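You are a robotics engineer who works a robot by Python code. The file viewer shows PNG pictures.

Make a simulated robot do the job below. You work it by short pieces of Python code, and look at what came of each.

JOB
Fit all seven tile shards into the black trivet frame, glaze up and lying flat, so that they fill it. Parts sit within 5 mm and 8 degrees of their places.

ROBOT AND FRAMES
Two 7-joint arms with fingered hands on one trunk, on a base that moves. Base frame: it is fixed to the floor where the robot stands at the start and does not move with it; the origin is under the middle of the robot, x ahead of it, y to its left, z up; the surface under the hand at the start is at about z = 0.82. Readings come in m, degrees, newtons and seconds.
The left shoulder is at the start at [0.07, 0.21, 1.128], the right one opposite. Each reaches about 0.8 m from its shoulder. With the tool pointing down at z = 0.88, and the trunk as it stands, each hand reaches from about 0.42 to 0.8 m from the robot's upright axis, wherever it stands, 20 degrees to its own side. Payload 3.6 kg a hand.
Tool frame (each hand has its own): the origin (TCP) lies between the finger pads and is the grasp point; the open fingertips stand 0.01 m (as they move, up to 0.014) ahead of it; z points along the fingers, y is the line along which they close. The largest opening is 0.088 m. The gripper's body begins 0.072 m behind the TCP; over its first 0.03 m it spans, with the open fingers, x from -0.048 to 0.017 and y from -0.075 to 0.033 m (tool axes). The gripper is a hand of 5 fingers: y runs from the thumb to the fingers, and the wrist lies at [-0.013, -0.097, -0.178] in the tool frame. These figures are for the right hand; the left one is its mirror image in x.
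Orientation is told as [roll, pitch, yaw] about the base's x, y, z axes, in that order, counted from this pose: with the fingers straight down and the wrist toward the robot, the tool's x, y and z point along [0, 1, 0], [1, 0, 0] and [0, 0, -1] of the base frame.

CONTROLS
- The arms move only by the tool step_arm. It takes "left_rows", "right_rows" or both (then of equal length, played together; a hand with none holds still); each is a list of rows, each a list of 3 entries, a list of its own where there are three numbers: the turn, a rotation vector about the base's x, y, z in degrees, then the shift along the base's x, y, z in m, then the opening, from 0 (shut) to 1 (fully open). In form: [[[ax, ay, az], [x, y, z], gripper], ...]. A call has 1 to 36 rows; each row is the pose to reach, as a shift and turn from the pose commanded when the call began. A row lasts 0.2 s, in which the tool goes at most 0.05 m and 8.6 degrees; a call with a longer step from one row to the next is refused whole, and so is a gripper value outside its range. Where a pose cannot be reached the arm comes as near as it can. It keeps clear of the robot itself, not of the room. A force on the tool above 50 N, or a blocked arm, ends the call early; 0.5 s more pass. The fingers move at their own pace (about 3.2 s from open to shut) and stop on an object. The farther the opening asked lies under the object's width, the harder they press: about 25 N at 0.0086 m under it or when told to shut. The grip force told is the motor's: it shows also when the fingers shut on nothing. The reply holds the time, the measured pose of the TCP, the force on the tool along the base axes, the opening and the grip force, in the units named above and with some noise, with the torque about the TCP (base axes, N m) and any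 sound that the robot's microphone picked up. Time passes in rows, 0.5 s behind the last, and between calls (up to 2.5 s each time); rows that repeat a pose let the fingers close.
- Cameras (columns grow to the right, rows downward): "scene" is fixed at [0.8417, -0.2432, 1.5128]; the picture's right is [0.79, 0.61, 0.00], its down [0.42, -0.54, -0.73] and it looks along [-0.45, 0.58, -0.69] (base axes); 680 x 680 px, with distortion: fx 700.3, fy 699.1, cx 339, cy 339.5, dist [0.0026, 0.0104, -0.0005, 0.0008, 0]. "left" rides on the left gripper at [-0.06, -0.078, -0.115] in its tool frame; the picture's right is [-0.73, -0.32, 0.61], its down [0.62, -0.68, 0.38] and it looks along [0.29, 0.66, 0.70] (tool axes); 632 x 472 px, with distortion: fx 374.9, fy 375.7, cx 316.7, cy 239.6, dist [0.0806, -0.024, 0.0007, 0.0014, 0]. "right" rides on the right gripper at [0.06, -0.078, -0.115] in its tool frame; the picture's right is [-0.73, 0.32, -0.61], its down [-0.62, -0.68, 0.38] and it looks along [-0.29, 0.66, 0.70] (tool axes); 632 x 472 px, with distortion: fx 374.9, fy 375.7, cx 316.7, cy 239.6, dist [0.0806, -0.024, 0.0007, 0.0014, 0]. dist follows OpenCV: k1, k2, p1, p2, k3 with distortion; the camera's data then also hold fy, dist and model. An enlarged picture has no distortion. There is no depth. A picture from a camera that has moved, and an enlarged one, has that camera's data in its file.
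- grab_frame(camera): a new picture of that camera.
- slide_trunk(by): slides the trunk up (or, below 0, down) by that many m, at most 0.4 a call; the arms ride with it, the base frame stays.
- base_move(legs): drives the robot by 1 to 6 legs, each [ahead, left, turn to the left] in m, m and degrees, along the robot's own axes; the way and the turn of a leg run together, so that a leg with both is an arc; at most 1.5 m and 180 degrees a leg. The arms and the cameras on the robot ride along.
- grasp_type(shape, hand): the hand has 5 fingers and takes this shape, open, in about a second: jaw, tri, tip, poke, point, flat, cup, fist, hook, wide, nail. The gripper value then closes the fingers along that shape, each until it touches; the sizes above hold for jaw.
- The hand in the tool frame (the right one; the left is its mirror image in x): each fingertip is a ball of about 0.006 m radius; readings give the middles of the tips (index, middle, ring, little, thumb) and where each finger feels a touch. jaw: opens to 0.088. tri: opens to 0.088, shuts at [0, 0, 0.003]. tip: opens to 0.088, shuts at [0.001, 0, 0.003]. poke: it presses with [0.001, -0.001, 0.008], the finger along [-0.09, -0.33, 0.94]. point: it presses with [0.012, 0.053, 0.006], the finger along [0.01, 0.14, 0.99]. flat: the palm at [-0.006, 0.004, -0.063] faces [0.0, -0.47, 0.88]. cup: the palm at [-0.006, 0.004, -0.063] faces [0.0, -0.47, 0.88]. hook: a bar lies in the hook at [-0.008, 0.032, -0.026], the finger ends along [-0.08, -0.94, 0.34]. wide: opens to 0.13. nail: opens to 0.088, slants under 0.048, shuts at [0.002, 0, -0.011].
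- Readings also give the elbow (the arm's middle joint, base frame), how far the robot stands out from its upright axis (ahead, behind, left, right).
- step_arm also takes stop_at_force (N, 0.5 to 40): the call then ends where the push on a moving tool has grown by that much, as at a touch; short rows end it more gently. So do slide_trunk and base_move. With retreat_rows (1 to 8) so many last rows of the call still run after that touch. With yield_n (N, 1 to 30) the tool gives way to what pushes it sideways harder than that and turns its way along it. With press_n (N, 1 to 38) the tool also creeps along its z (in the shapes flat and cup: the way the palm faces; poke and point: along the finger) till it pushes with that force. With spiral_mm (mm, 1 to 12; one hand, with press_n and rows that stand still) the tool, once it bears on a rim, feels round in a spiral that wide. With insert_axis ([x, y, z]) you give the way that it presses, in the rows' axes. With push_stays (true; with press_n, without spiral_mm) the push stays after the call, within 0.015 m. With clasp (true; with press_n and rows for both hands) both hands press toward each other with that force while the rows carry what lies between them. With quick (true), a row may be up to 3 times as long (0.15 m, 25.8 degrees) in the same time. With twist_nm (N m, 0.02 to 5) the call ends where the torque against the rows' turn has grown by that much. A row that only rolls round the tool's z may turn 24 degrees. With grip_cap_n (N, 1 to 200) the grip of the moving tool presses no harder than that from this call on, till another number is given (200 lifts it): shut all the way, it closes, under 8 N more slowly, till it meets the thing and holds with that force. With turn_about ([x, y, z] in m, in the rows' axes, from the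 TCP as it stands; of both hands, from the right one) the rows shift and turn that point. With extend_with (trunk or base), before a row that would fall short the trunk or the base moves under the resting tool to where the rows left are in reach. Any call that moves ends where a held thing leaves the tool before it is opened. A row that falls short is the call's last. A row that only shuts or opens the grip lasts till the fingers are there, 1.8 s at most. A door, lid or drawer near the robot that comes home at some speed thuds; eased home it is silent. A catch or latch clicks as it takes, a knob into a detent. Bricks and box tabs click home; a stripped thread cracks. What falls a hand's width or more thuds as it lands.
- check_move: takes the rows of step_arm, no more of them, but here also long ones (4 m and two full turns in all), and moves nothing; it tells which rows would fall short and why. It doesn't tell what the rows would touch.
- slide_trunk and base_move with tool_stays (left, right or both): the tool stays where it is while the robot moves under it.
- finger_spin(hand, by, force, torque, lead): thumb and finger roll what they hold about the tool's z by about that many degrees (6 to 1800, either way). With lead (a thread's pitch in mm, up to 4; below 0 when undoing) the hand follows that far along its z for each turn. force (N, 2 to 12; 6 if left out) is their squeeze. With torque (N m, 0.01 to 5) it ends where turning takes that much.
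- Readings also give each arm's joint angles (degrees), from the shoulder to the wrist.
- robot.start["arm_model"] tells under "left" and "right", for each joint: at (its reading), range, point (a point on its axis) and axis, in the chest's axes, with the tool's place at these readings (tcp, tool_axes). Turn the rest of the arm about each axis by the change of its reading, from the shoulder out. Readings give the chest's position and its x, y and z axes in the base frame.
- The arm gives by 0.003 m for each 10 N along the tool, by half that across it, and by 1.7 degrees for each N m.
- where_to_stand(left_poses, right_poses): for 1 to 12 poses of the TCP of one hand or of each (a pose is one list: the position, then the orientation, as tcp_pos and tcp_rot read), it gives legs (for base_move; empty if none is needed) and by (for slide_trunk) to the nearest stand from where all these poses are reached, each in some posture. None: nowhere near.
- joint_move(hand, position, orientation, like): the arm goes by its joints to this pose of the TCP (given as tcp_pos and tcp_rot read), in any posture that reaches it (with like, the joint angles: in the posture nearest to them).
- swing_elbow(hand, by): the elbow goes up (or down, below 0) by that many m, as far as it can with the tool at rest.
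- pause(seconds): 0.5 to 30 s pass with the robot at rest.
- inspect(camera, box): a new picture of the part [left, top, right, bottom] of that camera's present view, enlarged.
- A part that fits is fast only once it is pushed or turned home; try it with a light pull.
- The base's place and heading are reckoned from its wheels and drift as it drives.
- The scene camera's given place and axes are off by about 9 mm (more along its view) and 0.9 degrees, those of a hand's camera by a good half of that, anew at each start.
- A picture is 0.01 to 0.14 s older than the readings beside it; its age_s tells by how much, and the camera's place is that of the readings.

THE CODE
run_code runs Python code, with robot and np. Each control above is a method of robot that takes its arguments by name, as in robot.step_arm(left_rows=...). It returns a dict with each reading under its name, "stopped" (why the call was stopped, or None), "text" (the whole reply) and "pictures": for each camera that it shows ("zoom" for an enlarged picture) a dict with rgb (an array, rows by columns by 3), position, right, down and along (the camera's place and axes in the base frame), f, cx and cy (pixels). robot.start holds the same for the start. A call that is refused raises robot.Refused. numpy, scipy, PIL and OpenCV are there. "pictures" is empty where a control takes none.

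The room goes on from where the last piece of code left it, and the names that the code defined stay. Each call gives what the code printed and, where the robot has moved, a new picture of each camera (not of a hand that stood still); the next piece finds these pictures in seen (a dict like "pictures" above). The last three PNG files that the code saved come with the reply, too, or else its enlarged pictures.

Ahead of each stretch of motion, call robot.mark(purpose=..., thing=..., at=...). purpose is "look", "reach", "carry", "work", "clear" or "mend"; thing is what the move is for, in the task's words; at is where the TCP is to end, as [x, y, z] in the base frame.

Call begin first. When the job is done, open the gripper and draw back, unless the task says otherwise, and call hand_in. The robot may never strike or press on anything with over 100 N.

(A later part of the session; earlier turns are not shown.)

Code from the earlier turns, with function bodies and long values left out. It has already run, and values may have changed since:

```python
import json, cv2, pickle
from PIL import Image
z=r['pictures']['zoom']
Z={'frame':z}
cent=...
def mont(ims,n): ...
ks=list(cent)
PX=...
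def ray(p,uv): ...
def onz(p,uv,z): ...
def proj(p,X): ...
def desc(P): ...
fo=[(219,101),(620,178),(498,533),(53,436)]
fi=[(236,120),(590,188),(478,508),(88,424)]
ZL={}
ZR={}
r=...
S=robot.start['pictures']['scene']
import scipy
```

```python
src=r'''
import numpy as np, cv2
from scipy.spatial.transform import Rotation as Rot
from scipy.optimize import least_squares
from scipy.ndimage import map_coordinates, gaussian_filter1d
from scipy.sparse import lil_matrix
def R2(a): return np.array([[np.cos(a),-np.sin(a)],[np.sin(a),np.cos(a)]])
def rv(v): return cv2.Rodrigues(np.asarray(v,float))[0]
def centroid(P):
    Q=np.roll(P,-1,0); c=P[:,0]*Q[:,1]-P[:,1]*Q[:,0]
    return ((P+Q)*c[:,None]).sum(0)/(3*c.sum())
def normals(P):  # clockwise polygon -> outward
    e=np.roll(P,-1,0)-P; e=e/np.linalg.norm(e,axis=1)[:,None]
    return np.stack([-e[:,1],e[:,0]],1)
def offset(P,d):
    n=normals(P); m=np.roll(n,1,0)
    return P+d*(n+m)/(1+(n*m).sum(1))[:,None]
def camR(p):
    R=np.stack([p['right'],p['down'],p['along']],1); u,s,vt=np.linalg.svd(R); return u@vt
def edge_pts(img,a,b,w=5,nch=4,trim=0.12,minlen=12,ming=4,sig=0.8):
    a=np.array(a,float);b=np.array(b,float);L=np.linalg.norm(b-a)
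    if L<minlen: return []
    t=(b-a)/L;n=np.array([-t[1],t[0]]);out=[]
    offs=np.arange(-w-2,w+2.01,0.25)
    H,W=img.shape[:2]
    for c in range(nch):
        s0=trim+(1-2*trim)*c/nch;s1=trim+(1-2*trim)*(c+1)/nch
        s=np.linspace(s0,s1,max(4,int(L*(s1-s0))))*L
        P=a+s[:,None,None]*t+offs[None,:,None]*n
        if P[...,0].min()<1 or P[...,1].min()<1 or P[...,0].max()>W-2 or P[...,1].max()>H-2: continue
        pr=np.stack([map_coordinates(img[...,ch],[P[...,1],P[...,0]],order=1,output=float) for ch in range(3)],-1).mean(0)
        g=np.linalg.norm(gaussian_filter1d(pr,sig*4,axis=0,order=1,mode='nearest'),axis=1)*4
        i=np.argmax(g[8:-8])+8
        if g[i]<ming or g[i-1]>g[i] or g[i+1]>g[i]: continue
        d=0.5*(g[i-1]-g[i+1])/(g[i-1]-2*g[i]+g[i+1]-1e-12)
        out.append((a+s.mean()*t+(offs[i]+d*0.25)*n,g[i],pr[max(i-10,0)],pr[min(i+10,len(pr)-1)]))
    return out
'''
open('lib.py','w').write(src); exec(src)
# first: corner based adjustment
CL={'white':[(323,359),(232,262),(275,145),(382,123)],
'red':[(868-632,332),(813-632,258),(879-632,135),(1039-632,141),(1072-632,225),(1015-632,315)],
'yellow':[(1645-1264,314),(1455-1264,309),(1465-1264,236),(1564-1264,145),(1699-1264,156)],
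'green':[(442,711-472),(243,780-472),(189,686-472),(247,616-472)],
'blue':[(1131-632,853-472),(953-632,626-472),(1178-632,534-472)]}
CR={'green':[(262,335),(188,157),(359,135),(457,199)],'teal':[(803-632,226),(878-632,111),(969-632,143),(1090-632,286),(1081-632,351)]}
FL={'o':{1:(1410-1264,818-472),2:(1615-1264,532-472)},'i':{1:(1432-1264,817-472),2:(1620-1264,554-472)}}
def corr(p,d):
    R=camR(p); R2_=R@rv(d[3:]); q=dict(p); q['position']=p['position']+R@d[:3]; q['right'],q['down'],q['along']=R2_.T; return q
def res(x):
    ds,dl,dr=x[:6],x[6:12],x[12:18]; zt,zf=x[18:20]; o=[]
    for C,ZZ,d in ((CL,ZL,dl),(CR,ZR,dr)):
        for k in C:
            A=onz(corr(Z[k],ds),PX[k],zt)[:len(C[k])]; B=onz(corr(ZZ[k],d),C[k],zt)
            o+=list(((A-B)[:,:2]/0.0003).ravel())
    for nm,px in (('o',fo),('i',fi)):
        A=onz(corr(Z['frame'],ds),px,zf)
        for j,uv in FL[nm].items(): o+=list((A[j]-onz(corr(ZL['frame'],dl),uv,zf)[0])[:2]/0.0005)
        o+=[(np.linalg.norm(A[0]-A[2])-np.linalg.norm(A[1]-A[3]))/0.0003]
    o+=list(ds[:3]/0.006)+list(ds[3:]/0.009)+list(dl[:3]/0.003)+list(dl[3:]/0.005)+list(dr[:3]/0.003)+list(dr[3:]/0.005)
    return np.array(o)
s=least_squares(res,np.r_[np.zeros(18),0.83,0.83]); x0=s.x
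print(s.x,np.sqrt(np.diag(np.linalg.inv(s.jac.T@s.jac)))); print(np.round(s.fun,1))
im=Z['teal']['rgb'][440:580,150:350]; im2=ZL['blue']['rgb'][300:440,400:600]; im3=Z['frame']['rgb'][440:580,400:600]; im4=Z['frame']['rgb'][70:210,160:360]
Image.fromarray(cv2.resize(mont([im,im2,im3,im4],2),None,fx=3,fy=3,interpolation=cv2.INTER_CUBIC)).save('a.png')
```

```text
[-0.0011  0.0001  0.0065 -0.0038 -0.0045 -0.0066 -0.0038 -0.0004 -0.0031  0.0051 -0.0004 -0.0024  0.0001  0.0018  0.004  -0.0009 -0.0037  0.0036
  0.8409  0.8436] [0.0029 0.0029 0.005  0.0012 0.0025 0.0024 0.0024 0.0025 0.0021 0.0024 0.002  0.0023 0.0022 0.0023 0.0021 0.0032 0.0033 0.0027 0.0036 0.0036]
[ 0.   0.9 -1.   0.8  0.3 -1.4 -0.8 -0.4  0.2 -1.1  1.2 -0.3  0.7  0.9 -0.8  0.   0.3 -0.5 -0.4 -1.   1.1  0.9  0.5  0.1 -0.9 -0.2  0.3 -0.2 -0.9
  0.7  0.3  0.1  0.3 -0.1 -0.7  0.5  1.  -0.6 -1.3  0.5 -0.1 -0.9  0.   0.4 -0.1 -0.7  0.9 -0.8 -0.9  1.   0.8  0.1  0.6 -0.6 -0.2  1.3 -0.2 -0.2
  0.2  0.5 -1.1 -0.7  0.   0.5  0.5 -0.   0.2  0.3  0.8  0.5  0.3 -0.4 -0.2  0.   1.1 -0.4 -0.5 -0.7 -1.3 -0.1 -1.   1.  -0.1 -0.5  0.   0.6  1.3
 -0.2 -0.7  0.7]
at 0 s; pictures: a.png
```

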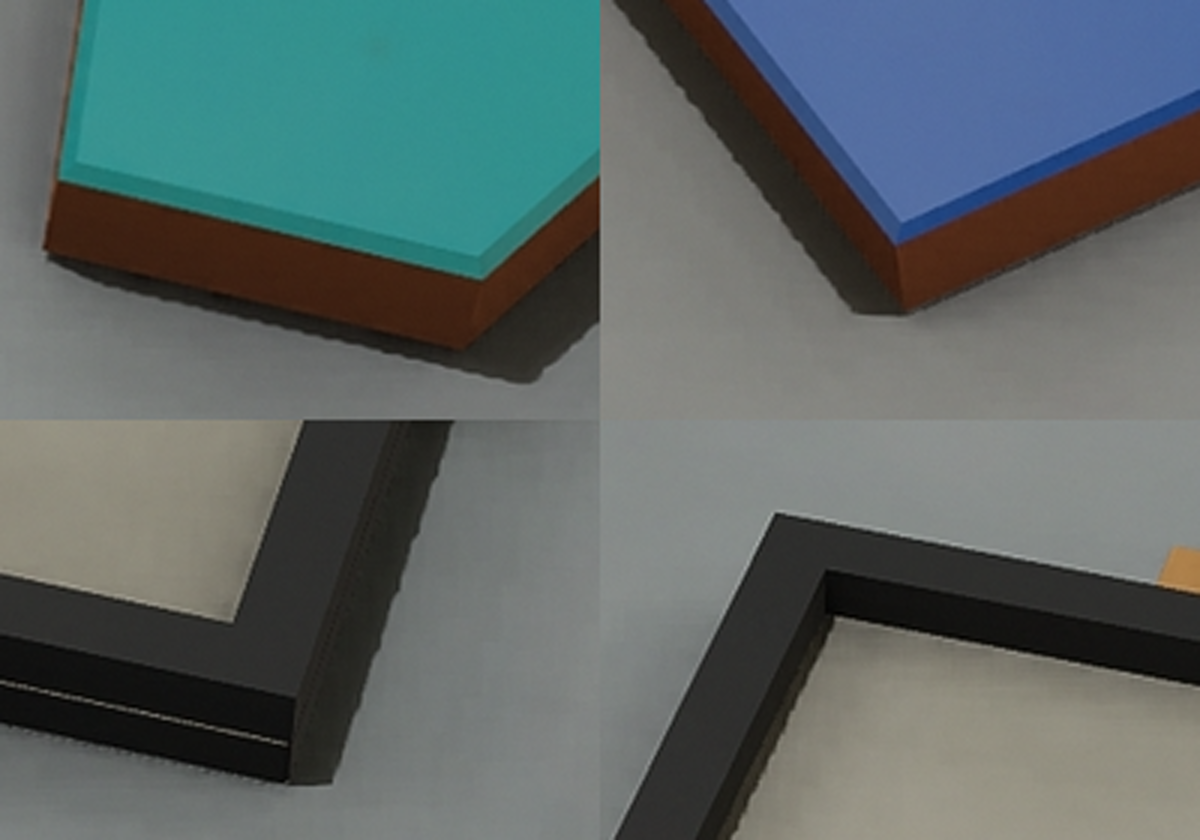

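```python
src2=r'''
NAMES=['orange','white','red','yellow','blue','green','teal']
def cam_of(P,sh):
    R=sh['R']; t=sh['t']
    if sh['cam']!='scene' and ('n_'+sh['pid']) in P:
        n=P['n_'+sh['pid']]; Rn=rv(n[3:]); c=sh['tcp']
        R=Rn@R; t=c+Rn@(t-c)+n[:3]
    d=P['c_'+sh['cam']]
    return R@rv(d[3:]), t+R@d[:3]
def cpic(P,sh):
    R,t=cam_of(P,sh); q=dict(sh['pic']); q['position']=t; q['right'],q['down'],q['along']=R.T; return q
def obj_T(P,name,st):
    # rotation and origin (at the underside) of a thing
    if name=='frame':
        q=P['frame']; return rv([0,0,q[2]]),np.array([q[0],q[1],P['z0'][0]])
    if st=='0': return np.eye(3),np.array([*C0[name],P['z0'][0]])
    q=P['p_%s_%s'%(name,st)]
    if len(q)==6: return rv([q[4],q[5],0])@rv([0,0,q[2]]),np.array([q[0],q[1],q[3]])
    return rv([0,0,q[2]]),np.array([q[0],q[1],P['z0'][0]+(P['fh'][0] if st[0]=='f' else 0)])
def ring(P,name,kind):
    if name=='frame':
        a,b,w=P['fd']
        if kind[0]=='o': a+=w;b+=w
        V=np.array([[-a,b],[a,b],[a,-b],[-a,-b]])
        z={'t':P['fh'][1],'f':P['fh'][0],'b':0}[kind[1]]
    else:
        V=P['V_'+name].reshape(-1,2); h,cw,chh=P['h']
        z={'b':0,'s':h,'t':h+chh}[kind]
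        if kind=='t': V=offset(V,-cw)
    return np.c_[V,np.full(len(V),z)]
def wring(P,name,st,kind):
    R,t=obj_T(P,name,st); return ring(P,name,kind)@R.T+t
def mkshot(pic,cam,pid='s',tcp=None):
    return dict(pic=pic,cam=cam,pid=pid,R=camR(pic),t=np.array(pic['position']),tcp=None if tcp is None else np.array(tcp))
def vis_edges(P,sh,name,st):
    Rc,tc=cam_of(P,sh); R,t=obj_T(P,name,st); cl=R.T@(tc-t); out=[]
    if name=='frame':
        V=ring(P,name,'it'); n=normals(V[:,:2])
        for i in range(4):
            d=cl-(V[i]+V[(i+1)%4])/2; s=n[i]@d[:2]/d[2]
            if s>0.02: out+=[('it',i)]
            if s<-0.12: out+=[('it',i),('if',i)]
            if s<-0.02: out+=[('ot',i)]
            if s>0.15: out+=[('ot',i),('ob',i)]
    else:
        V=ring(P,name,'s'); n=normals(V[:,:2]); h,cw,chh=P['h']
        for i in range(len(V)):
            d=cl-V[i]; s=n[i]@d[:2]/d[2]
            if s>0.15: out+=[('s',i),('b',i)]
            elif s<-cw/chh: out+=[('t',i)]
            else: out+=[('s',i)]
    return out
def hsv(c): return cv2.cvtColor(np.clip(c,0,255).astype(np.uint8).reshape(1,1,3),cv2.COLOR_RGB2HSV)[0,0].astype(int)
HUE={'orange':13,'red':3,'yellow':23,'blue':109,'green':58,'teal':88}
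def isglaze(name,c):
    h,s,v=hsv(c)
    if name=='white': return s<70 and v>105
    return abs((h-HUE[name]+90)%180-90)<12 and s>70 and v>45
def isterra(c):
    h,s,v=hsv(c); return abs((h-9+90)%180-90)<10 and s>80
def measure(P,sh,name,st,w=4,skip=(),nch=4,only=None):
    q=cpic(P,sh); out=[]; img=sh['pic']['rgb']
    cen=proj(q,wring(P,name,st,'it' if name=='frame' else 's').mean(0))[0]
    for kind,i in vis_edges(P,sh,name,st):
        if (kind,i) in skip or kind in skip or i in skip: continue
        if only is not None and (kind,i) not in only: continue
        W=wring(P,name,st,kind); a,b=proj(q,[W[i],W[(i+1)%len(W)]])
        pts=edge_pts(img,a,b,w=w,nch=nch)
        t=b-a; n=np.array([-t[1],t[0]]); keep=[]
        for uv,g,c0,c1 in pts:
            cin,cout=(c1,c0) if (cen-uv)@n>0 else (c0,c1)
            if name!='frame':
                if kind=='b':
                    if not isterra(cin) or isterra(cout): continue
                elif not isglaze(name,cin): continue
            elif min(c0.max(),c1.max())>75: continue
            if 'mask' in sh and sh['mask'][int(uv[1]),int(uv[0])]: continue
            keep.append(uv)
        if keep:
            keep=np.array(keep); p=sh['pic']
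            e=dict(p); e['right'],e['down'],e['along']=np.eye(3)
            out.append(dict(sh=sh,name=name,st=st,kind=kind,i=i,uv=keep,r=ray(e,keep),f=p['f'],sig=(1.0 if kind in('b','ob','if') else 0.5)))
    return out
def obs_res(P,OBS):
    cams={};rings={};o=[]
    for ob in OBS:
        sh=ob['sh']; k=(sh['cam'],sh['pid'])
        if k not in cams: cams[k]=cam_of(P,sh)
        R,t=cams[k]; k=(ob['name'],ob['st'],ob['kind'])
        if k not in rings: rings[k]=wring(P,*k)
        W=rings[k]; a=(W[ob['i']]-t)@R; b=(W[(ob['i']+1)%len(W)]-t)@R
        l=np.array([a[1]*b[2]-a[2]*b[1],a[2]*b[0]-a[0]*b[2],a[0]*b[1]-a[1]*b[0]])
        o.append(ob['r']@l/np.hypot(l[0],l[1])*ob['f']/ob['sig'])
    return o
def solve(P,OBS,keys,PRI,verbose=True,extra=None,iters=12):
    keys=list(keys); sz=[len(P[k]) for k in keys]; ix=np.r_[0,np.cumsum(sz)]
    P={k:np.array(v,float) for k,v in P.items()}
    def dep(k,ob):
        if k[:2]=='c_': return ob['sh']['cam']==k[2:]
        if k[:2]=='n_': return ob['sh']['pid']==k[2:]
        if k[:2]=='V_': return ob['name']==k[2:]
        if k[:2]=='p_': return k=='p_%s_%s'%(ob['name'],ob['st'])
        if k in('frame','fd'): return ob['name']=='frame'
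        return True
    oi=np.r_[0,np.cumsum([len(o['r']) for o in OBS])]
    D={k:[j for j,o in enumerate(OBS) if dep(k,o)] for k in keys}
    for it in range(iters):
        r=np.concatenate(obs_res(P,OBS)); J=np.zeros((len(r),ix[-1]))
        re=extra(P) if extra else np.zeros(0); Je=np.zeros((len(re),ix[-1]))
        for a,k in enumerate(keys):
            sub=[OBS[j] for j in D[k]]
            rows=np.concatenate([np.arange(oi[j],oi[j+1]) for j in D[k]]) if sub else None
            for b in range(sz[a]):
                P[k][b]+=1e-6
                if sub: J[rows,ix[a]+b]=(np.concatenate(obs_res(P,sub))-r[rows])/1e-6
                if extra: Je[:,ix[a]+b]=(extra(P)-re)/1e-6
                P[k][b]-=1e-6
        sc=max(1.5,12/2**it); w=1/(1+(r/sc)**2)
        H=J.T@(J*w[:,None])+Je.T@Je; g=J.T@(r*w)+Je.T@re
        for a,k in enumerate(keys):
            s=slice(ix[a],ix[a+1])
            if k in PRI:
                m,sg=PRI[k]; wi=np.ones(sz[a])/np.array(sg)**2; H[s,s]+=np.diag(wi); g[s]+=wi*(P[k]-m)
            else: H[s,s]+=np.eye(sz[a])*1e2
        dx=-np.linalg.solve(H,g)
        for a,k in enumerate(keys): P[k]=P[k]+dx[ix[a]:ix[a+1]]
        if it>3 and np.abs(dx).max()<2e-6: break
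    cov=np.linalg.inv(H); sd=np.sqrt(np.diag(cov)); SD={k:sd[ix[a]:ix[a+1]] for a,k in enumerate(keys)}
    r=np.concatenate(obs_res(P,OBS))
    if verbose: print('n',len(r),'median|r| %.2f'%np.median(np.abs(r)),'outl',(np.abs(r)>3).sum())
    return P,SD
def overlay(P,sh,objs,OBS=()):
    im=np.ascontiguousarray(sh['pic']['rgb']).copy(); q=cpic(P,sh)
    for name,st in objs:
        for kind,i in vis_edges(P,sh,name,st):
            W=wring(P,name,st,kind); a,b=np.clip(proj(q,[W[i],W[(i+1)%len(W)]]),-1e5,1e5)
            cv2.line(im,tuple(int(v*16) for v in a),tuple(int(v*16) for v in b),(255,0,255),1,cv2.LINE_AA,4)
    for ob in OBS:
        if ob['sh'] is sh:
            r=obs_res(P,[ob])[0]
            for uv,e in zip(ob['uv'],r): cv2.circle(im,tuple(int(v*16) for v in uv),48,(0,255,0) if abs(e)<3 else (255,255,0),1,cv2.LINE_AA,4)
    return im
'''
exec(src2); open('lib2.py','w').write(src2)
P={'c_scene':x0[:6].copy(),'c_left':x0[6:12].copy(),'c_right':x0[12:18].copy(),'h':np.array([0.0085,0.001,0.0008]),'z0':np.array([x0[18]-0.0085]),'fh':np.array([0.005,0.011])}
C0={}
for k in NAMES:
    A=onz(corr(Z[k],x0[:6]),PX[k],x0[18])[:,:2]; C0[k]=centroid(A); P['V_'+k]=(A-C0[k]).ravel()
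A=onz(corr(Z['frame'],x0[:6]),fi,x0[19])[:,:2]; e=A[1]-A[0]
P['frame']=np.r_[A.mean(0),np.arctan2(e[1],e[0])]; P['fd']=np.array([np.linalg.norm(e)/2,np.linalg.norm(A[2]-A[1])/2,0.008])
PRI={'c_scene':(0,[.006]*3+[.009]*3),'c_left':(0,[.003]*3+[.005]*3),'c_right':(0,[.003]*3+[.005]*3),'h':(np.array([0.0085,0.0009,0.0008]),[0.002,0.0001,0.0003])}
SH0=[(mkshot(Z[k],'scene'),k) for k in Z]+[(mkshot(ZL[k],'left','L0',robot.start['left_tcp_pos']),k) for k in ZL]+[(mkshot(ZR[k],'right','R0',robot.start['right_tcp_pos']),k) for k in ZR]
for w in (6,3):
    OBS=[]
    for sh,k in SH0: OBS+=measure(P,sh,k,'0',w=w,nch=8 if k=='frame' else 4)
    P,SD=solve(P,OBS,P.keys(),PRI)
for k in P:
    if k[0]!='V': print(k,P[k],SD[k])
for k in NAMES: print(k,desc(wring(P,k,'0','s')))
Image.fromarray(mont([overlay(P,sh,[(k,'0')],OBS) for sh,k in SH0[:8]],3)).save('a.png')
Image.fromarray(mont([overlay(P,sh,[(k,'0')],OBS) for sh,k in SH0[8:]],3)).save('b.png')
```

```text
n 527 median|r| 0.34 outl 53
n 519 median|r| 0.35 outl 11
c_scene [-0.0039  0.0009  0.0071 -0.0038 -0.0009 -0.0073] [0.0028 0.0025 0.0049 0.0004 0.0023 0.0021]
c_left [-0.0046  0.0009 -0.0033  0.0041  0.0008 -0.0015] [0.0022 0.0024 0.0021 0.0019 0.0013 0.0021]
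c_right [ 0.0012  0.0015  0.0051 -0.0027 -0.0084  0.002 ] [0.0021 0.0022 0.002  0.0021 0.0018 0.0023]
h [0.0089 0.0009 0.0008] [0.0001 0.0001 0.0003]
z0 [0.8301] [0.0035]
fh [0.0053 0.0112] [0.0002 0.0001]
frame [0.4048 0.4148 0.36  ] [0.0021 0.0027 0.0031]
fd [0.0579 0.076  0.0081] [0.0004 0.0006 0.0001]
orange c [0.4767 0.6185] L [46.5 43.4 52.5 35.2 25.2] ang [117.4 102.3  90.1 104.8 125.4] A -2746
white c [0.5904 0.5254] L [43.3 35.2 35.3 65. ] ang [ 61.1 112.6 111.2  75.1] A -1811
red c [0.554 0.399] L [26.1 34.9 41.  23.8 24.3 35.2] ang [125.2 116.3 105.7 120.  129.4 123.4] A -2438
yellow c [0.6656 0.3291] L [54.2 23.6 34.9 39.8 46.1] ang [ 90.2 102.5 132.4 117.2  97.7] A -2611
blue c [0.5354 0.2038] L [67.  39.6 26.2 44.1 30.3] ang [ 89.9  82.1 126.5 122.2 119.3] A -2735
green c [0.7019 0.2082] L [44.7 40.9 23.  70.3] ang [ 53.4 107.3 121.8  77.5] A -1663
teal c [0.7298 0.1078] L [47.1 23.6 46.1 22.9 70.2] ang [ 77.6 113.1 132.6 126.6  90. ] A -2702
at 0 s; pictures: b.png
```

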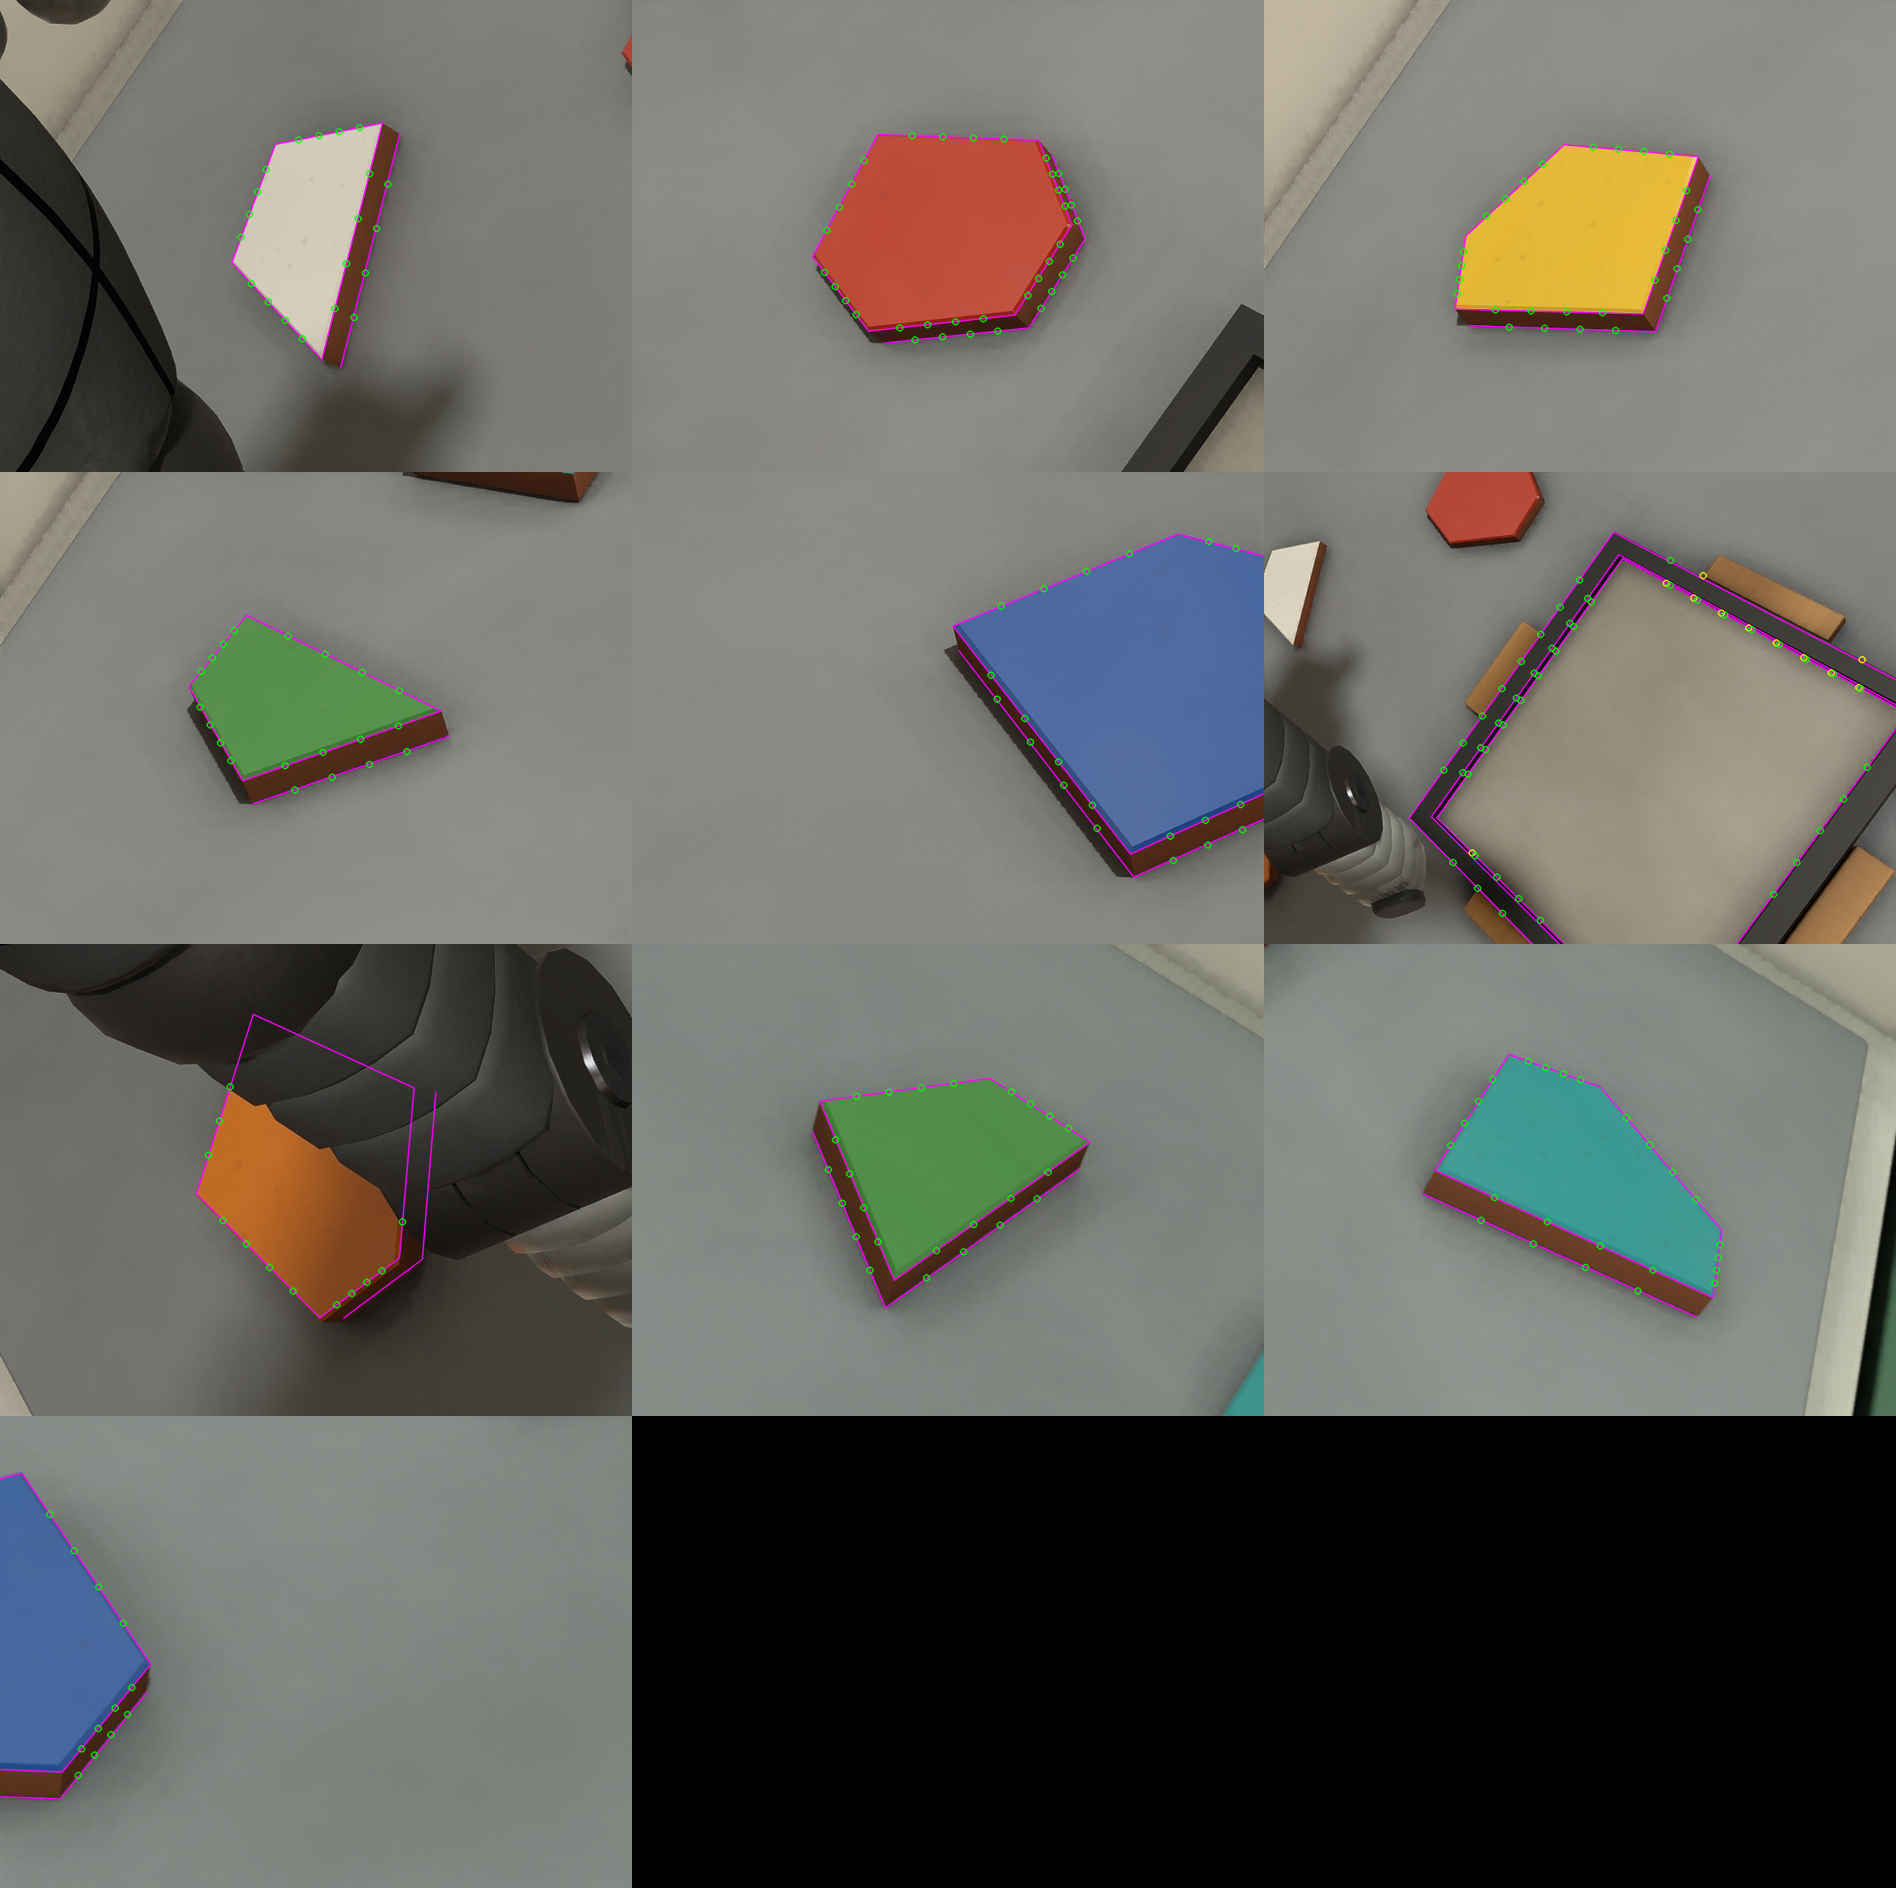

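```python
# frame sides (clockwise): 0:+y, 1:+x, 2:-y, 3:-x
WALL=[('teal',4,0),('orange',1,0),('orange',2,1),('white',3,1),('blue',4,1),('blue',0,2),('yellow',4,2),('yellow',0,3),('green',3,3),('teal',3,3)]
SEAM=[('teal',0,'orange',0),('orange',3,'white',2),('white',0,'blue',3),('blue',1,'yellow',3),('yellow',1,'green',2),('green',0,'teal',2)]
def Vk(k): return P['V_'+k].reshape(-1,2)
def place(k,q): return Vk(k)@R2(q[2]).T+q[:2]
def lay_res(x,SEAM,same=False):
    Q={k:place(k,x[3*i:3*i+3]) for i,k in enumerate(NAMES)}; gw,gs=x[21:23]
    F=ring(P,'frame','it')[:,:2]; nf=normals(F); o=[]
    for k,e,s in WALL:
        for j in (e,e+1): o.append((F[s]-Q[k][j%len(Q[k])])@nf[s]-gw)
    for a,i,b,j in SEAM:
        n=normals(Q[a])[i]
        for jj in (j,j+1): o.append((Q[b][jj%len(Q[b])]-Q[a][i])@n-gs)
    return np.array(o)*1000
F=ring(P,'frame','it')[:,:2]; nf=normals(F)
inner=[('teal',1),('orange',4),('white',1),('blue',2),('yellow',2),('green',1)]
best=None
for sh_ in range(6):
    SE=SEAM+[(k,e,'red',(j+sh_)%6) for j,(k,e) in enumerate(inner)]
    for a0 in (0,2,4):
        x=np.zeros(23); x[8]=a0
        for k,e,s_ in WALL:
            n=normals(Vk(k))[e]; x[3*NAMES.index(k)+2]=np.arctan2(nf[s_][1],nf[s_][0])-np.arctan2(n[1],n[0])
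        s=least_squares(lay_res,x,args=(SE,))
        if best is None or s.cost<best[0]: best=(s.cost,s.x,SE,s.fun)
print(best[0],best[1][21:]*1000,np.round(best[3],2)); SEAMS=best[2]; xl=best[1]
LAY={k:xl[3*i:3*i+3] for i,k in enumerate(NAMES)}
wrap=lambda a:(a+180)%360-180
for k in NAMES: print(k,LAY[k][:2],'turn A',round(wrap(np.degrees(LAY[k][2]+P['frame'][2])),1),'turn B',round(wrap(180+np.degrees(LAY[k][2]+P['frame'][2])),1))
COL={'orange':(230,120,20),'white':(235,235,225),'red':(200,40,30),'yellow':(230,200,30),'blue':(40,90,190),'green':(60,160,60),'teal':(40,160,160)}
def draw_lay(L,sc=5500):
    im=np.full((950,760,3),150,np.uint8); T=lambda X:(np.asarray(X)*[sc,-sc]+[380,475])
    cv2.polylines(im,[T(ring(P,'frame','it')[:,:2]).astype(np.int32)],True,(0,0,0),1)
    for k in L:
        Q=place(k,L[k]); cv2.fillPoly(im,[T(Q).astype(np.int32)],COL[k]); n=normals(Q)
        cv2.circle(im,tuple(T(centroid(Q)).astype(int)),3,(0,0,0),-1)
        for i in range(len(Q)):
            m=(Q[i]+Q[(i+1)%len(Q)])/2-n[i]*0.005
            cv2.putText(im,'%d:%d'%(i,np.degrees(np.arctan2(n[i][1],n[i][0]))),tuple((T(m)+[-22,4]).astype(int)),0,0.42,(0,0,0),1,cv2.LINE_AA)
    return im,T
Image.fromarray(draw_lay(LAY)[0]).save('a.png')
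```

```text
0.15283225614556237 [0.5834 1.4237] [-0.08 -0.07  0.1   0.15  0.01 -0.02 -0.16 -0.05  0.11  0.02  0.02 -0.04  0.02  0.1   0.09  0.03  0.04  0.05 -0.15 -0.15 -0.13 -0.13 -0.04 -0.04
 -0.11 -0.    0.03  0.01 -0.01  0.02  0.01  0.03 -0.08 -0.05  0.17  0.18 -0.1  -0.04  0.06  0.01  0.09  0.05  0.03  0.04]
orange [0.0347 0.0444] turn A 67.3 turn B -112.7
white [ 0.0427 -0.0077] turn A 154.3 turn B -25.7
red [-0.0046 -0.0012] turn A -133.1 turn B 46.9
yellow [-0.0331 -0.0489] turn A 72.3 turn B -107.7
blue [ 0.0233 -0.0534] turn A -144.9 turn B 35.1
green [-0.0442  0.0132] turn A -71.9 turn B 108.1
teal [-0.0221  0.0546] turn A -93.5 turn B 86.5
at 0 s; pictures: a.png
```

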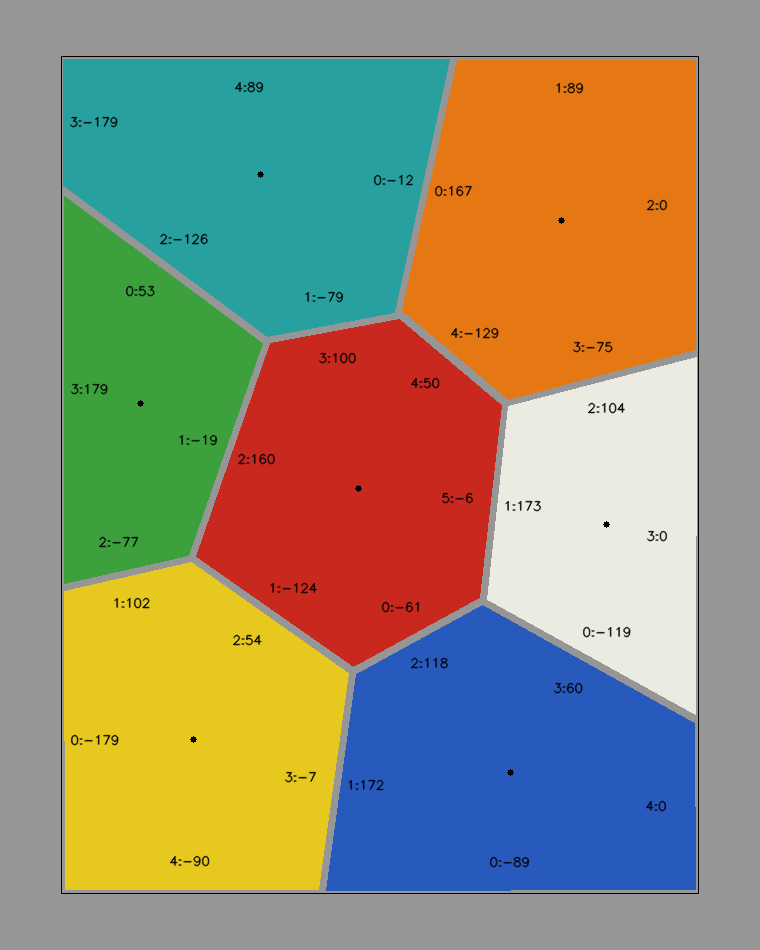

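```python
AM=robot.start['arm_model']; CH=np.array(robot.start['chest position']); CA=np.array(robot.start['chest axes']).T
R0=np.array([[0,1,0],[1,0,0],[0,0,-1.]]).T
def Rtool(rpy): return Rot.from_euler('xyz',rpy,degrees=True).as_matrix()@R0
def fk(q,hand='left',full=False):
    m=AM[hand]; R=np.eye(3); t=np.zeros(3); pts=[];ax=[]
    for i in range(7):
        a=np.array(m['axis'][i]); a=a/np.linalg.norm(a); p=np.array(m['point'][i])
        pts.append(R@p+t); ax.append(R@a)
        Ri=rv(a*np.radians(q[i]-m['at'][i])); t=t+R@(p-Ri@p); R=R@Ri
    o=(R@np.array(m['tcp'])+t,R@np.array(m['tool_axes']).T)
    return o+(np.array(pts),np.array(ax)) if full else o
def ik(pos,Rt,q0,hand='left',it=80,marg=2):
    rg=np.array(AM[hand]['range']); q=np.array(q0,float); lo=rg[:,0]+marg; hi=rg[:,1]-marg
    for _ in range(it):
        p,R,pts,ax=fk(q,hand,True)
        e=np.r_[pos-p,0.2*Rot.from_matrix(Rt@R.T).as_rotvec()]
        if np.linalg.norm(e)<3e-4: break
        J=np.r_[np.cross(ax,p-pts).T,0.2*ax.T]
        for _2 in range(2):
            dq=J.T@np.linalg.solve(J@J.T+1e-4*np.eye(6),e)
            bl=((q<=lo)&(dq<0))|((q>=hi)&(dq>0))
            if not bl.any(): break
            J[:,bl]=0
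        dq=np.degrees(dq); dq*=min(1,20/np.abs(dq).max()); q=np.clip(q+dq,lo,hi)
    return q,np.linalg.norm(e)
st=robot.start
def chk(pos,yaw,hand='left'):
    d=np.array(pos)-st[hand+'_tcp_pos']
    return robot.check_move(**{hand+'_rows':[[[0,0,float(yaw-st[hand+'_tcp_rot'][2])],d.tolist(),0.7]]})['text'].split('\nleft fingertips')[0].replace('\n',' | ')
fa=np.degrees(P['frame'][2])
def tgtB(k): return P['frame'][:2]-R2(P['frame'][2])@LAY[k][:2]
for k,pk,pl in [('teal',4,90),('orange',23,-90),('orange',105,-8),('white',26,0),('blue',-35,0),('yellow',18,-90),('yellow',104,-4),('green',-108,0),('green',53,161),('green',-6,102),('red',6,53)]:
    print(k,'pick',pk,chk([*C0[k],0.841],pk+fa)); print('    place',pl,chk([*tgtB(k),0.85],pl+fa))
for z in (0.1,0.2,0.3): 
    X=onz(S,[(90,456),(115,455),(140,466),(175,494)],z); print(z,X[:,:2].tolist())
```

```text
teal pick 4 every row is in reach
    place 90 every row is in reach
orange pick 23 every row is in reach
    place -90 every row is in reach
orange pick 105 left hand would fall short: row 1 (row 1: joint 1 at its end (1 is at the shoulder); short by 0.013 m and 5.0 degrees; another posture of the arm reaches the last pose; with extend_with the robot looks for a place from which the rows are in reach)
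    place -8 every row is in reach
white pick 26 every row is in reach
    place 0 every row is in reach
blue pick -35 every row is in reach
    place 0 every row is in reach
yellow pick 18 every row is in reach
    place -90 every row is in reach
yellow pick 104 left hand would fall short: row 1 (row 1: joint 1, 2, 6 at its end (1 is at the shoulder); short by 0.115 m and 38.0 degrees; no clear posture reaches the last pose from here; it does with the base 0.1 m ahead and 0.0 to the left; it does with the tool turned by [-5.0, -30.0, 0.0] degrees about the base axes; with extend_with the robot looks for a place from which the rows are in reach)
    place -4 every row is in reach
green pick -108 left hand would fall short: row 1 (row 1: joint 6 at its end (1 is at the shoulder); short by 0.051 m and 10.0 degrees; no clear posture reaches the last pose from here; it does with the base 0.1 m ahead and 0.0 to the left; with extend_with the robot looks for a place from which the rows are in reach)
    place 0 every row is in reach
green pick 53 left hand would fall short: row 1 (row 1: joint 1, 2 at its end (1 is at the shoulder); short by 0.135 m and 22.0 degrees; the last pose is in reach with the trunk moved by -0.05 m; with extend_with the robot looks for a place from which the rows are in reach)
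    place 161 left hand would fall short: row 1 (row 1: joint 2, 6 at its end (1 is at the shoulder); short by 0.034 m and 25.0 degrees; another posture of the arm reaches the last pose; with extend_with the robot looks for a place from which the rows are in reach)
green pick -6 every row is in reach
    place 102 every row is in reach
red pick 6 every row is in reach
    place 53 every row is in reach
0.1 [[-0.30940636013446865, 0.22583504192836198], [-0.26244625484969186, 0.26612560561368703], [-0.18672487013591776, 0.2820361733378799], [-0.05721784404986496, 0.2787948261774468]]
0.2 [[-0.2279294093888239, 0.19263607236944627], [-0.18429320736599342, 0.23007481246436043], [-0.11393149031316041, 0.24485920750139353], [0.006408843666008801, 0.24184728751822773]]
0.3 [[-0.14645245864317924, 0.1594371028105305], [-0.10614015988229497, 0.19402401931503374], [-0.041138110490402724, 0.20768224166490704], [0.07003553138188268, 0.20489974885900866]]
at 0 s; pictures: scene
```

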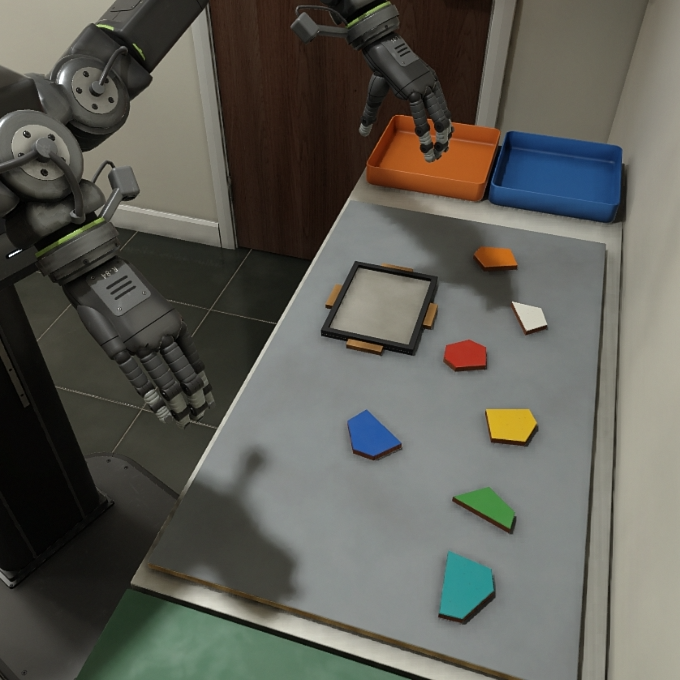

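```python
rng=np.random.default_rng(0)
rg=np.array(AM['left']['range'])
def best_margin(pos,yaw,base=(0,0,0),dz=0,hand='left',n=8):
    Rb=rv([0,0,np.radians(base[2])]); c=Rb@CH+[base[0],base[1],dz]; A=Rb@CA
    p=A.T@(np.array(pos)-c); Rt=A.T@Rtool([0,0,yaw]); res=None; emin=9
    for j in range(n):
        q0=np.array(AM[hand]['at']) if j==0 else rng.uniform(rg[:,0],rg[:,1])
        q,e=ik(p,Rt,q0,hand,it=50); emin=min(e,emin)
        if e<1e-3:
            mm=2
            for m in (6,10,15,20):
                q2,e2=ik(p,Rt,q,hand,it=30,marg=m)
                if e2<1e-3 and min((q2-rg[:,0]).min(),(rg[:,1]-q2).min())>=m-0.1: q=q2;mm=m
                else:
                    q2,e2=ik(p,Rt,np.clip(q,rg[:,0]+m,rg[:,1]-m),hand,it=30,marg=m)
                    if e2<1e-3: q=q2;mm=m
                    else: break
            if res is None or mm>res[0]: res=(mm,np.round(q).astype(int).tolist())
            if mm==20: break
    return res or ('no',round(emin,3))
opts=[('teal',4,90),('orange',23,-90),('white',26,0),('blue',-35,0),('yellow',18,-90),('green',-108,0),('green',53,161),('green',72,180),('green',-6,102),('red',6,53)]
for base,dz in [((0,0,0),0),((0.08,0,0),0),((0.1,-0.06,0),0.05)]:
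    print(base,dz)
    for k,pk,pl in opts:
        print('  ',k,pk,best_margin([*C0[k],0.841],pk+fa,base,dz),pl,best_margin([*tgtB(k),0.85],pl+fa,base,dz))
for g in [(-108,0),(53,161)]:
    poses=[]
    for k,pk,pl in [opts[0],opts[1],opts[4],('green',*g),opts[2]]:
        poses+=[[*map(float,C0[k]),0.841,0,0,float(pk+fa)],[*map(float,tgtB(k)),0.85,0,0,float(wrap(pl+fa))]]
    print(robot.where_to_stand(left_poses=poses)['text'])
```

```text
(0, 0, 0) 0
   teal 4 (20, [89, 1, -127, 35, 84, -52, 72]) 90 (2, [-59, 140, 25, 104, 92, -79, 161])
   orange 23 (20, [25, 81, -36, 81, 55, -52, 52]) -90 (20, [46, 91, -65, 108, 120, -52, -68])
   white 26 (20, [68, 63, -78, 71, 49, -61, 66]) 0 (6, [36, 104, -67, 135, 33, -48, 84])
   blue -35 (20, [103, 52, -127, 110, 50, -39, 67]) 0 (15, [40, 108, -71, 128, 39, -39, 75])
   yellow 18 (20, [89, 39, -110, 69, 57, -61, 84]) -90 (15, [91, 85, -110, 81, 133, -66, -89])
   green -108 ('no', np.float64(0.04)) 0 (20, [20, 88, -39, 119, 44, -55, 67])
   green 53 ('no', np.float64(0.005)) 161 ('no', np.float64(0.002))
   green 72 ('no', np.float64(0.031)) 180 ('no', np.float64(0.014))
   green -6 (20, [96, 23, -127, 62, -106, 43, -109]) 102 (2, [-60, 138, 22, 94, 99, -79, 159])
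   red 6 (20, [70, 68, -84, 98, 46, -61, 69]) 53 (15, [-43, 128, 6, 123, 60, -66, 143])
(0.08, 0, 0) 0
   teal 4 (20, [96, 16, -123, 74, 64, -61, 98]) 90 (6, [-49, 141, 11, 122, -90, 71, -8])
   orange 23 (20, [32, 100, -61, 96, 57, -38, 67]) -90 (20, [58, 105, -84, 122, 123, -46, -74])
   white 26 (20, [67, 78, -83, 93, 48, -61, 76]) 0 ('no', np.float64(0.014))
   blue -35 (15, [41, 63, -57, 127, 40, -66, 48]) 0 (6, [58, 121, -95, 137, 32, -34, 72])
   yellow 18 (15, [105, 47, -132, 95, 55, -60, 103]) -90 (20, [54, 100, -78, 96, 135, -61, -93])
   green -108 (15, [88, 30, -113, 45, 146, -66, -89]) 0 (10, [35, 104, -65, 132, 35, -46, 81])
   green 53 (6, [103, 11, -141, 68, -89, 73, -52]) 161 (6, [-53, 138, 4, 92, -42, 75, 6])
   green 72 ('no', np.float64(0.005)) 180 (6, [-53, 136, 2, 89, -31, 75, 14])
   green -6 (20, [87, 41, -105, 90, -131, 61, -100]) 102 (2, [-49, 130, 13, 114, 92, -78, 169])
   red 6 (20, [74, 81, -94, 116, 41, -61, 78]) 53 (6, [-26, 116, -11, 138, 49, -75, 145])
(0.1, -0.06, 0) 0.05
   teal 4 (20, [88, 27, -117, 80, -130, 61, -82]) 90 (2, [-56, 122, 14, 118, 73, -78, 168])
   orange 23 (20, [36, 95, -72, 80, 65, -26, 56]) -90 (20, [64, 104, -99, 109, 131, -47, -93])
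   white 26 (20, [25, 75, -39, 82, 44, -54, 64]) 0 (10, [69, 120, -114, 132, 20, -31, 75])
   blue -35 (20, [20, 71, -44, 124, 38, -52, 42]) 0 (20, [69, 120, -111, 123, 33, -23, 62])
   yellow 18 (20, [80, 60, -106, 92, 42, -61, 92]) -90 (20, [10, 97, -51, 79, -29, 61, 65])
   green -108 (15, [84, 33, -120, 41, -26, 66, 79]) 0 (20, [47, 104, -87, 122, 28, -33, 80])
   green 53 (6, [94, 24, -131, 73, 74, -75, 130]) 161 (15, [100, 4, 132, 85, 33, 66, -54])
   green 72 (2, [94, 17, -137, 60, -90, 79, -43]) 180 (6, [104, 15, 140, 79, 26, 71, -35])
   green -6 (20, [94, 44, -126, 90, 47, -46, 89]) 102 (10, [-53, 125, 6, 108, -96, 71, -15])
   red 6 (20, [23, 84, -49, 108, 38, -50, 72]) 53 (10, [-3, 103, -40, 130, 35, -71, 135])
legs: [[0.15, -0.075, 0.0], [0.0, 0.0, -15.0]]
by: 0.0
legs: [[0.15, -0.075, 0.0]]
by: 0.0
at 0 s; pictures: scene
```

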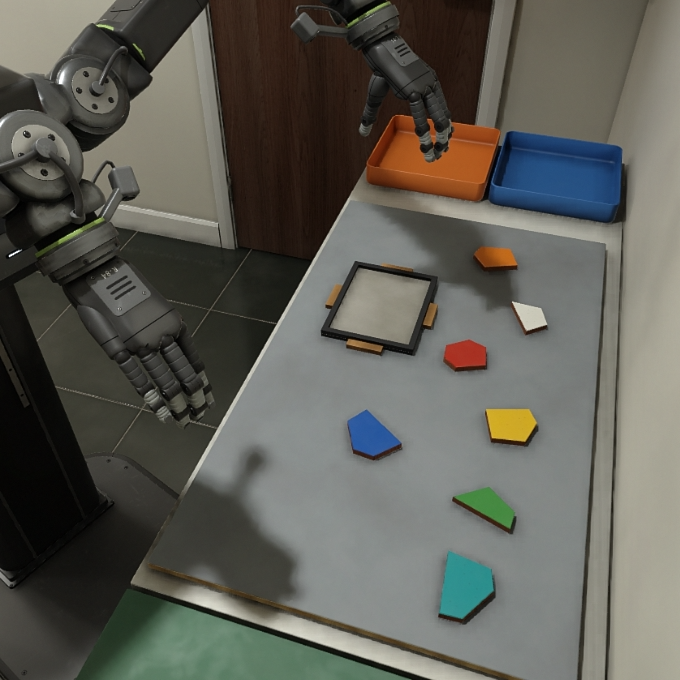

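```python
a=robot.inspect(camera='scene',box=[350,65,462,177])['pictures']['zoom']
b=robot.inspect(camera='scene',box=[120,330,232,442])['pictures']['zoom']
c=robot.inspect(camera='left',box=[330,380,440,470])['pictures']['zoom']
d=robot.inspect(camera='left',box=[230,175,340,265])['pictures']['zoom']
Image.fromarray(mont([a['rgb'],b['rgb'],c['rgb'],d['rgb']],2)).save('hand.png')
Sc=cpic(P,mkshot(S,'scene'))
# rectified top view
xs=np.arange(0.1,0.95,0.001); ys=np.arange(0.95,-0.15,-0.001)
G=np.stack([*np.meshgrid(xs,ys),np.full((len(ys),len(xs)),0.83)],-1)
uv=proj(Sc,G.reshape(-1,3)).reshape(len(ys),len(xs),2).astype(np.float32)
Image.fromarray(cv2.remap(S['rgb'],uv[...,0],uv[...,1],cv2.INTER_LINEAR)).save('top.png')
U=np.array([np.cos(P['frame'][2]),np.sin(P['frame'][2])])
print('wall u',onz(Sc,[(622,240),(608,670)],0.823)[:,:2]@U,'edge u',onz(Sc,[(132,584),(364,170)],0.823)[:,:2]@U)
f=Z['frame']['rgb'].astype(float); Image.fromarray(np.clip((f-110)*4,0,255).astype(np.uint8)).save('fl.png')
```

```text
wall u [0.8618 0.863 ] edge u [0.3899 0.3879]
at 0 s; pictures: hand.png, top.png, fl.png
```

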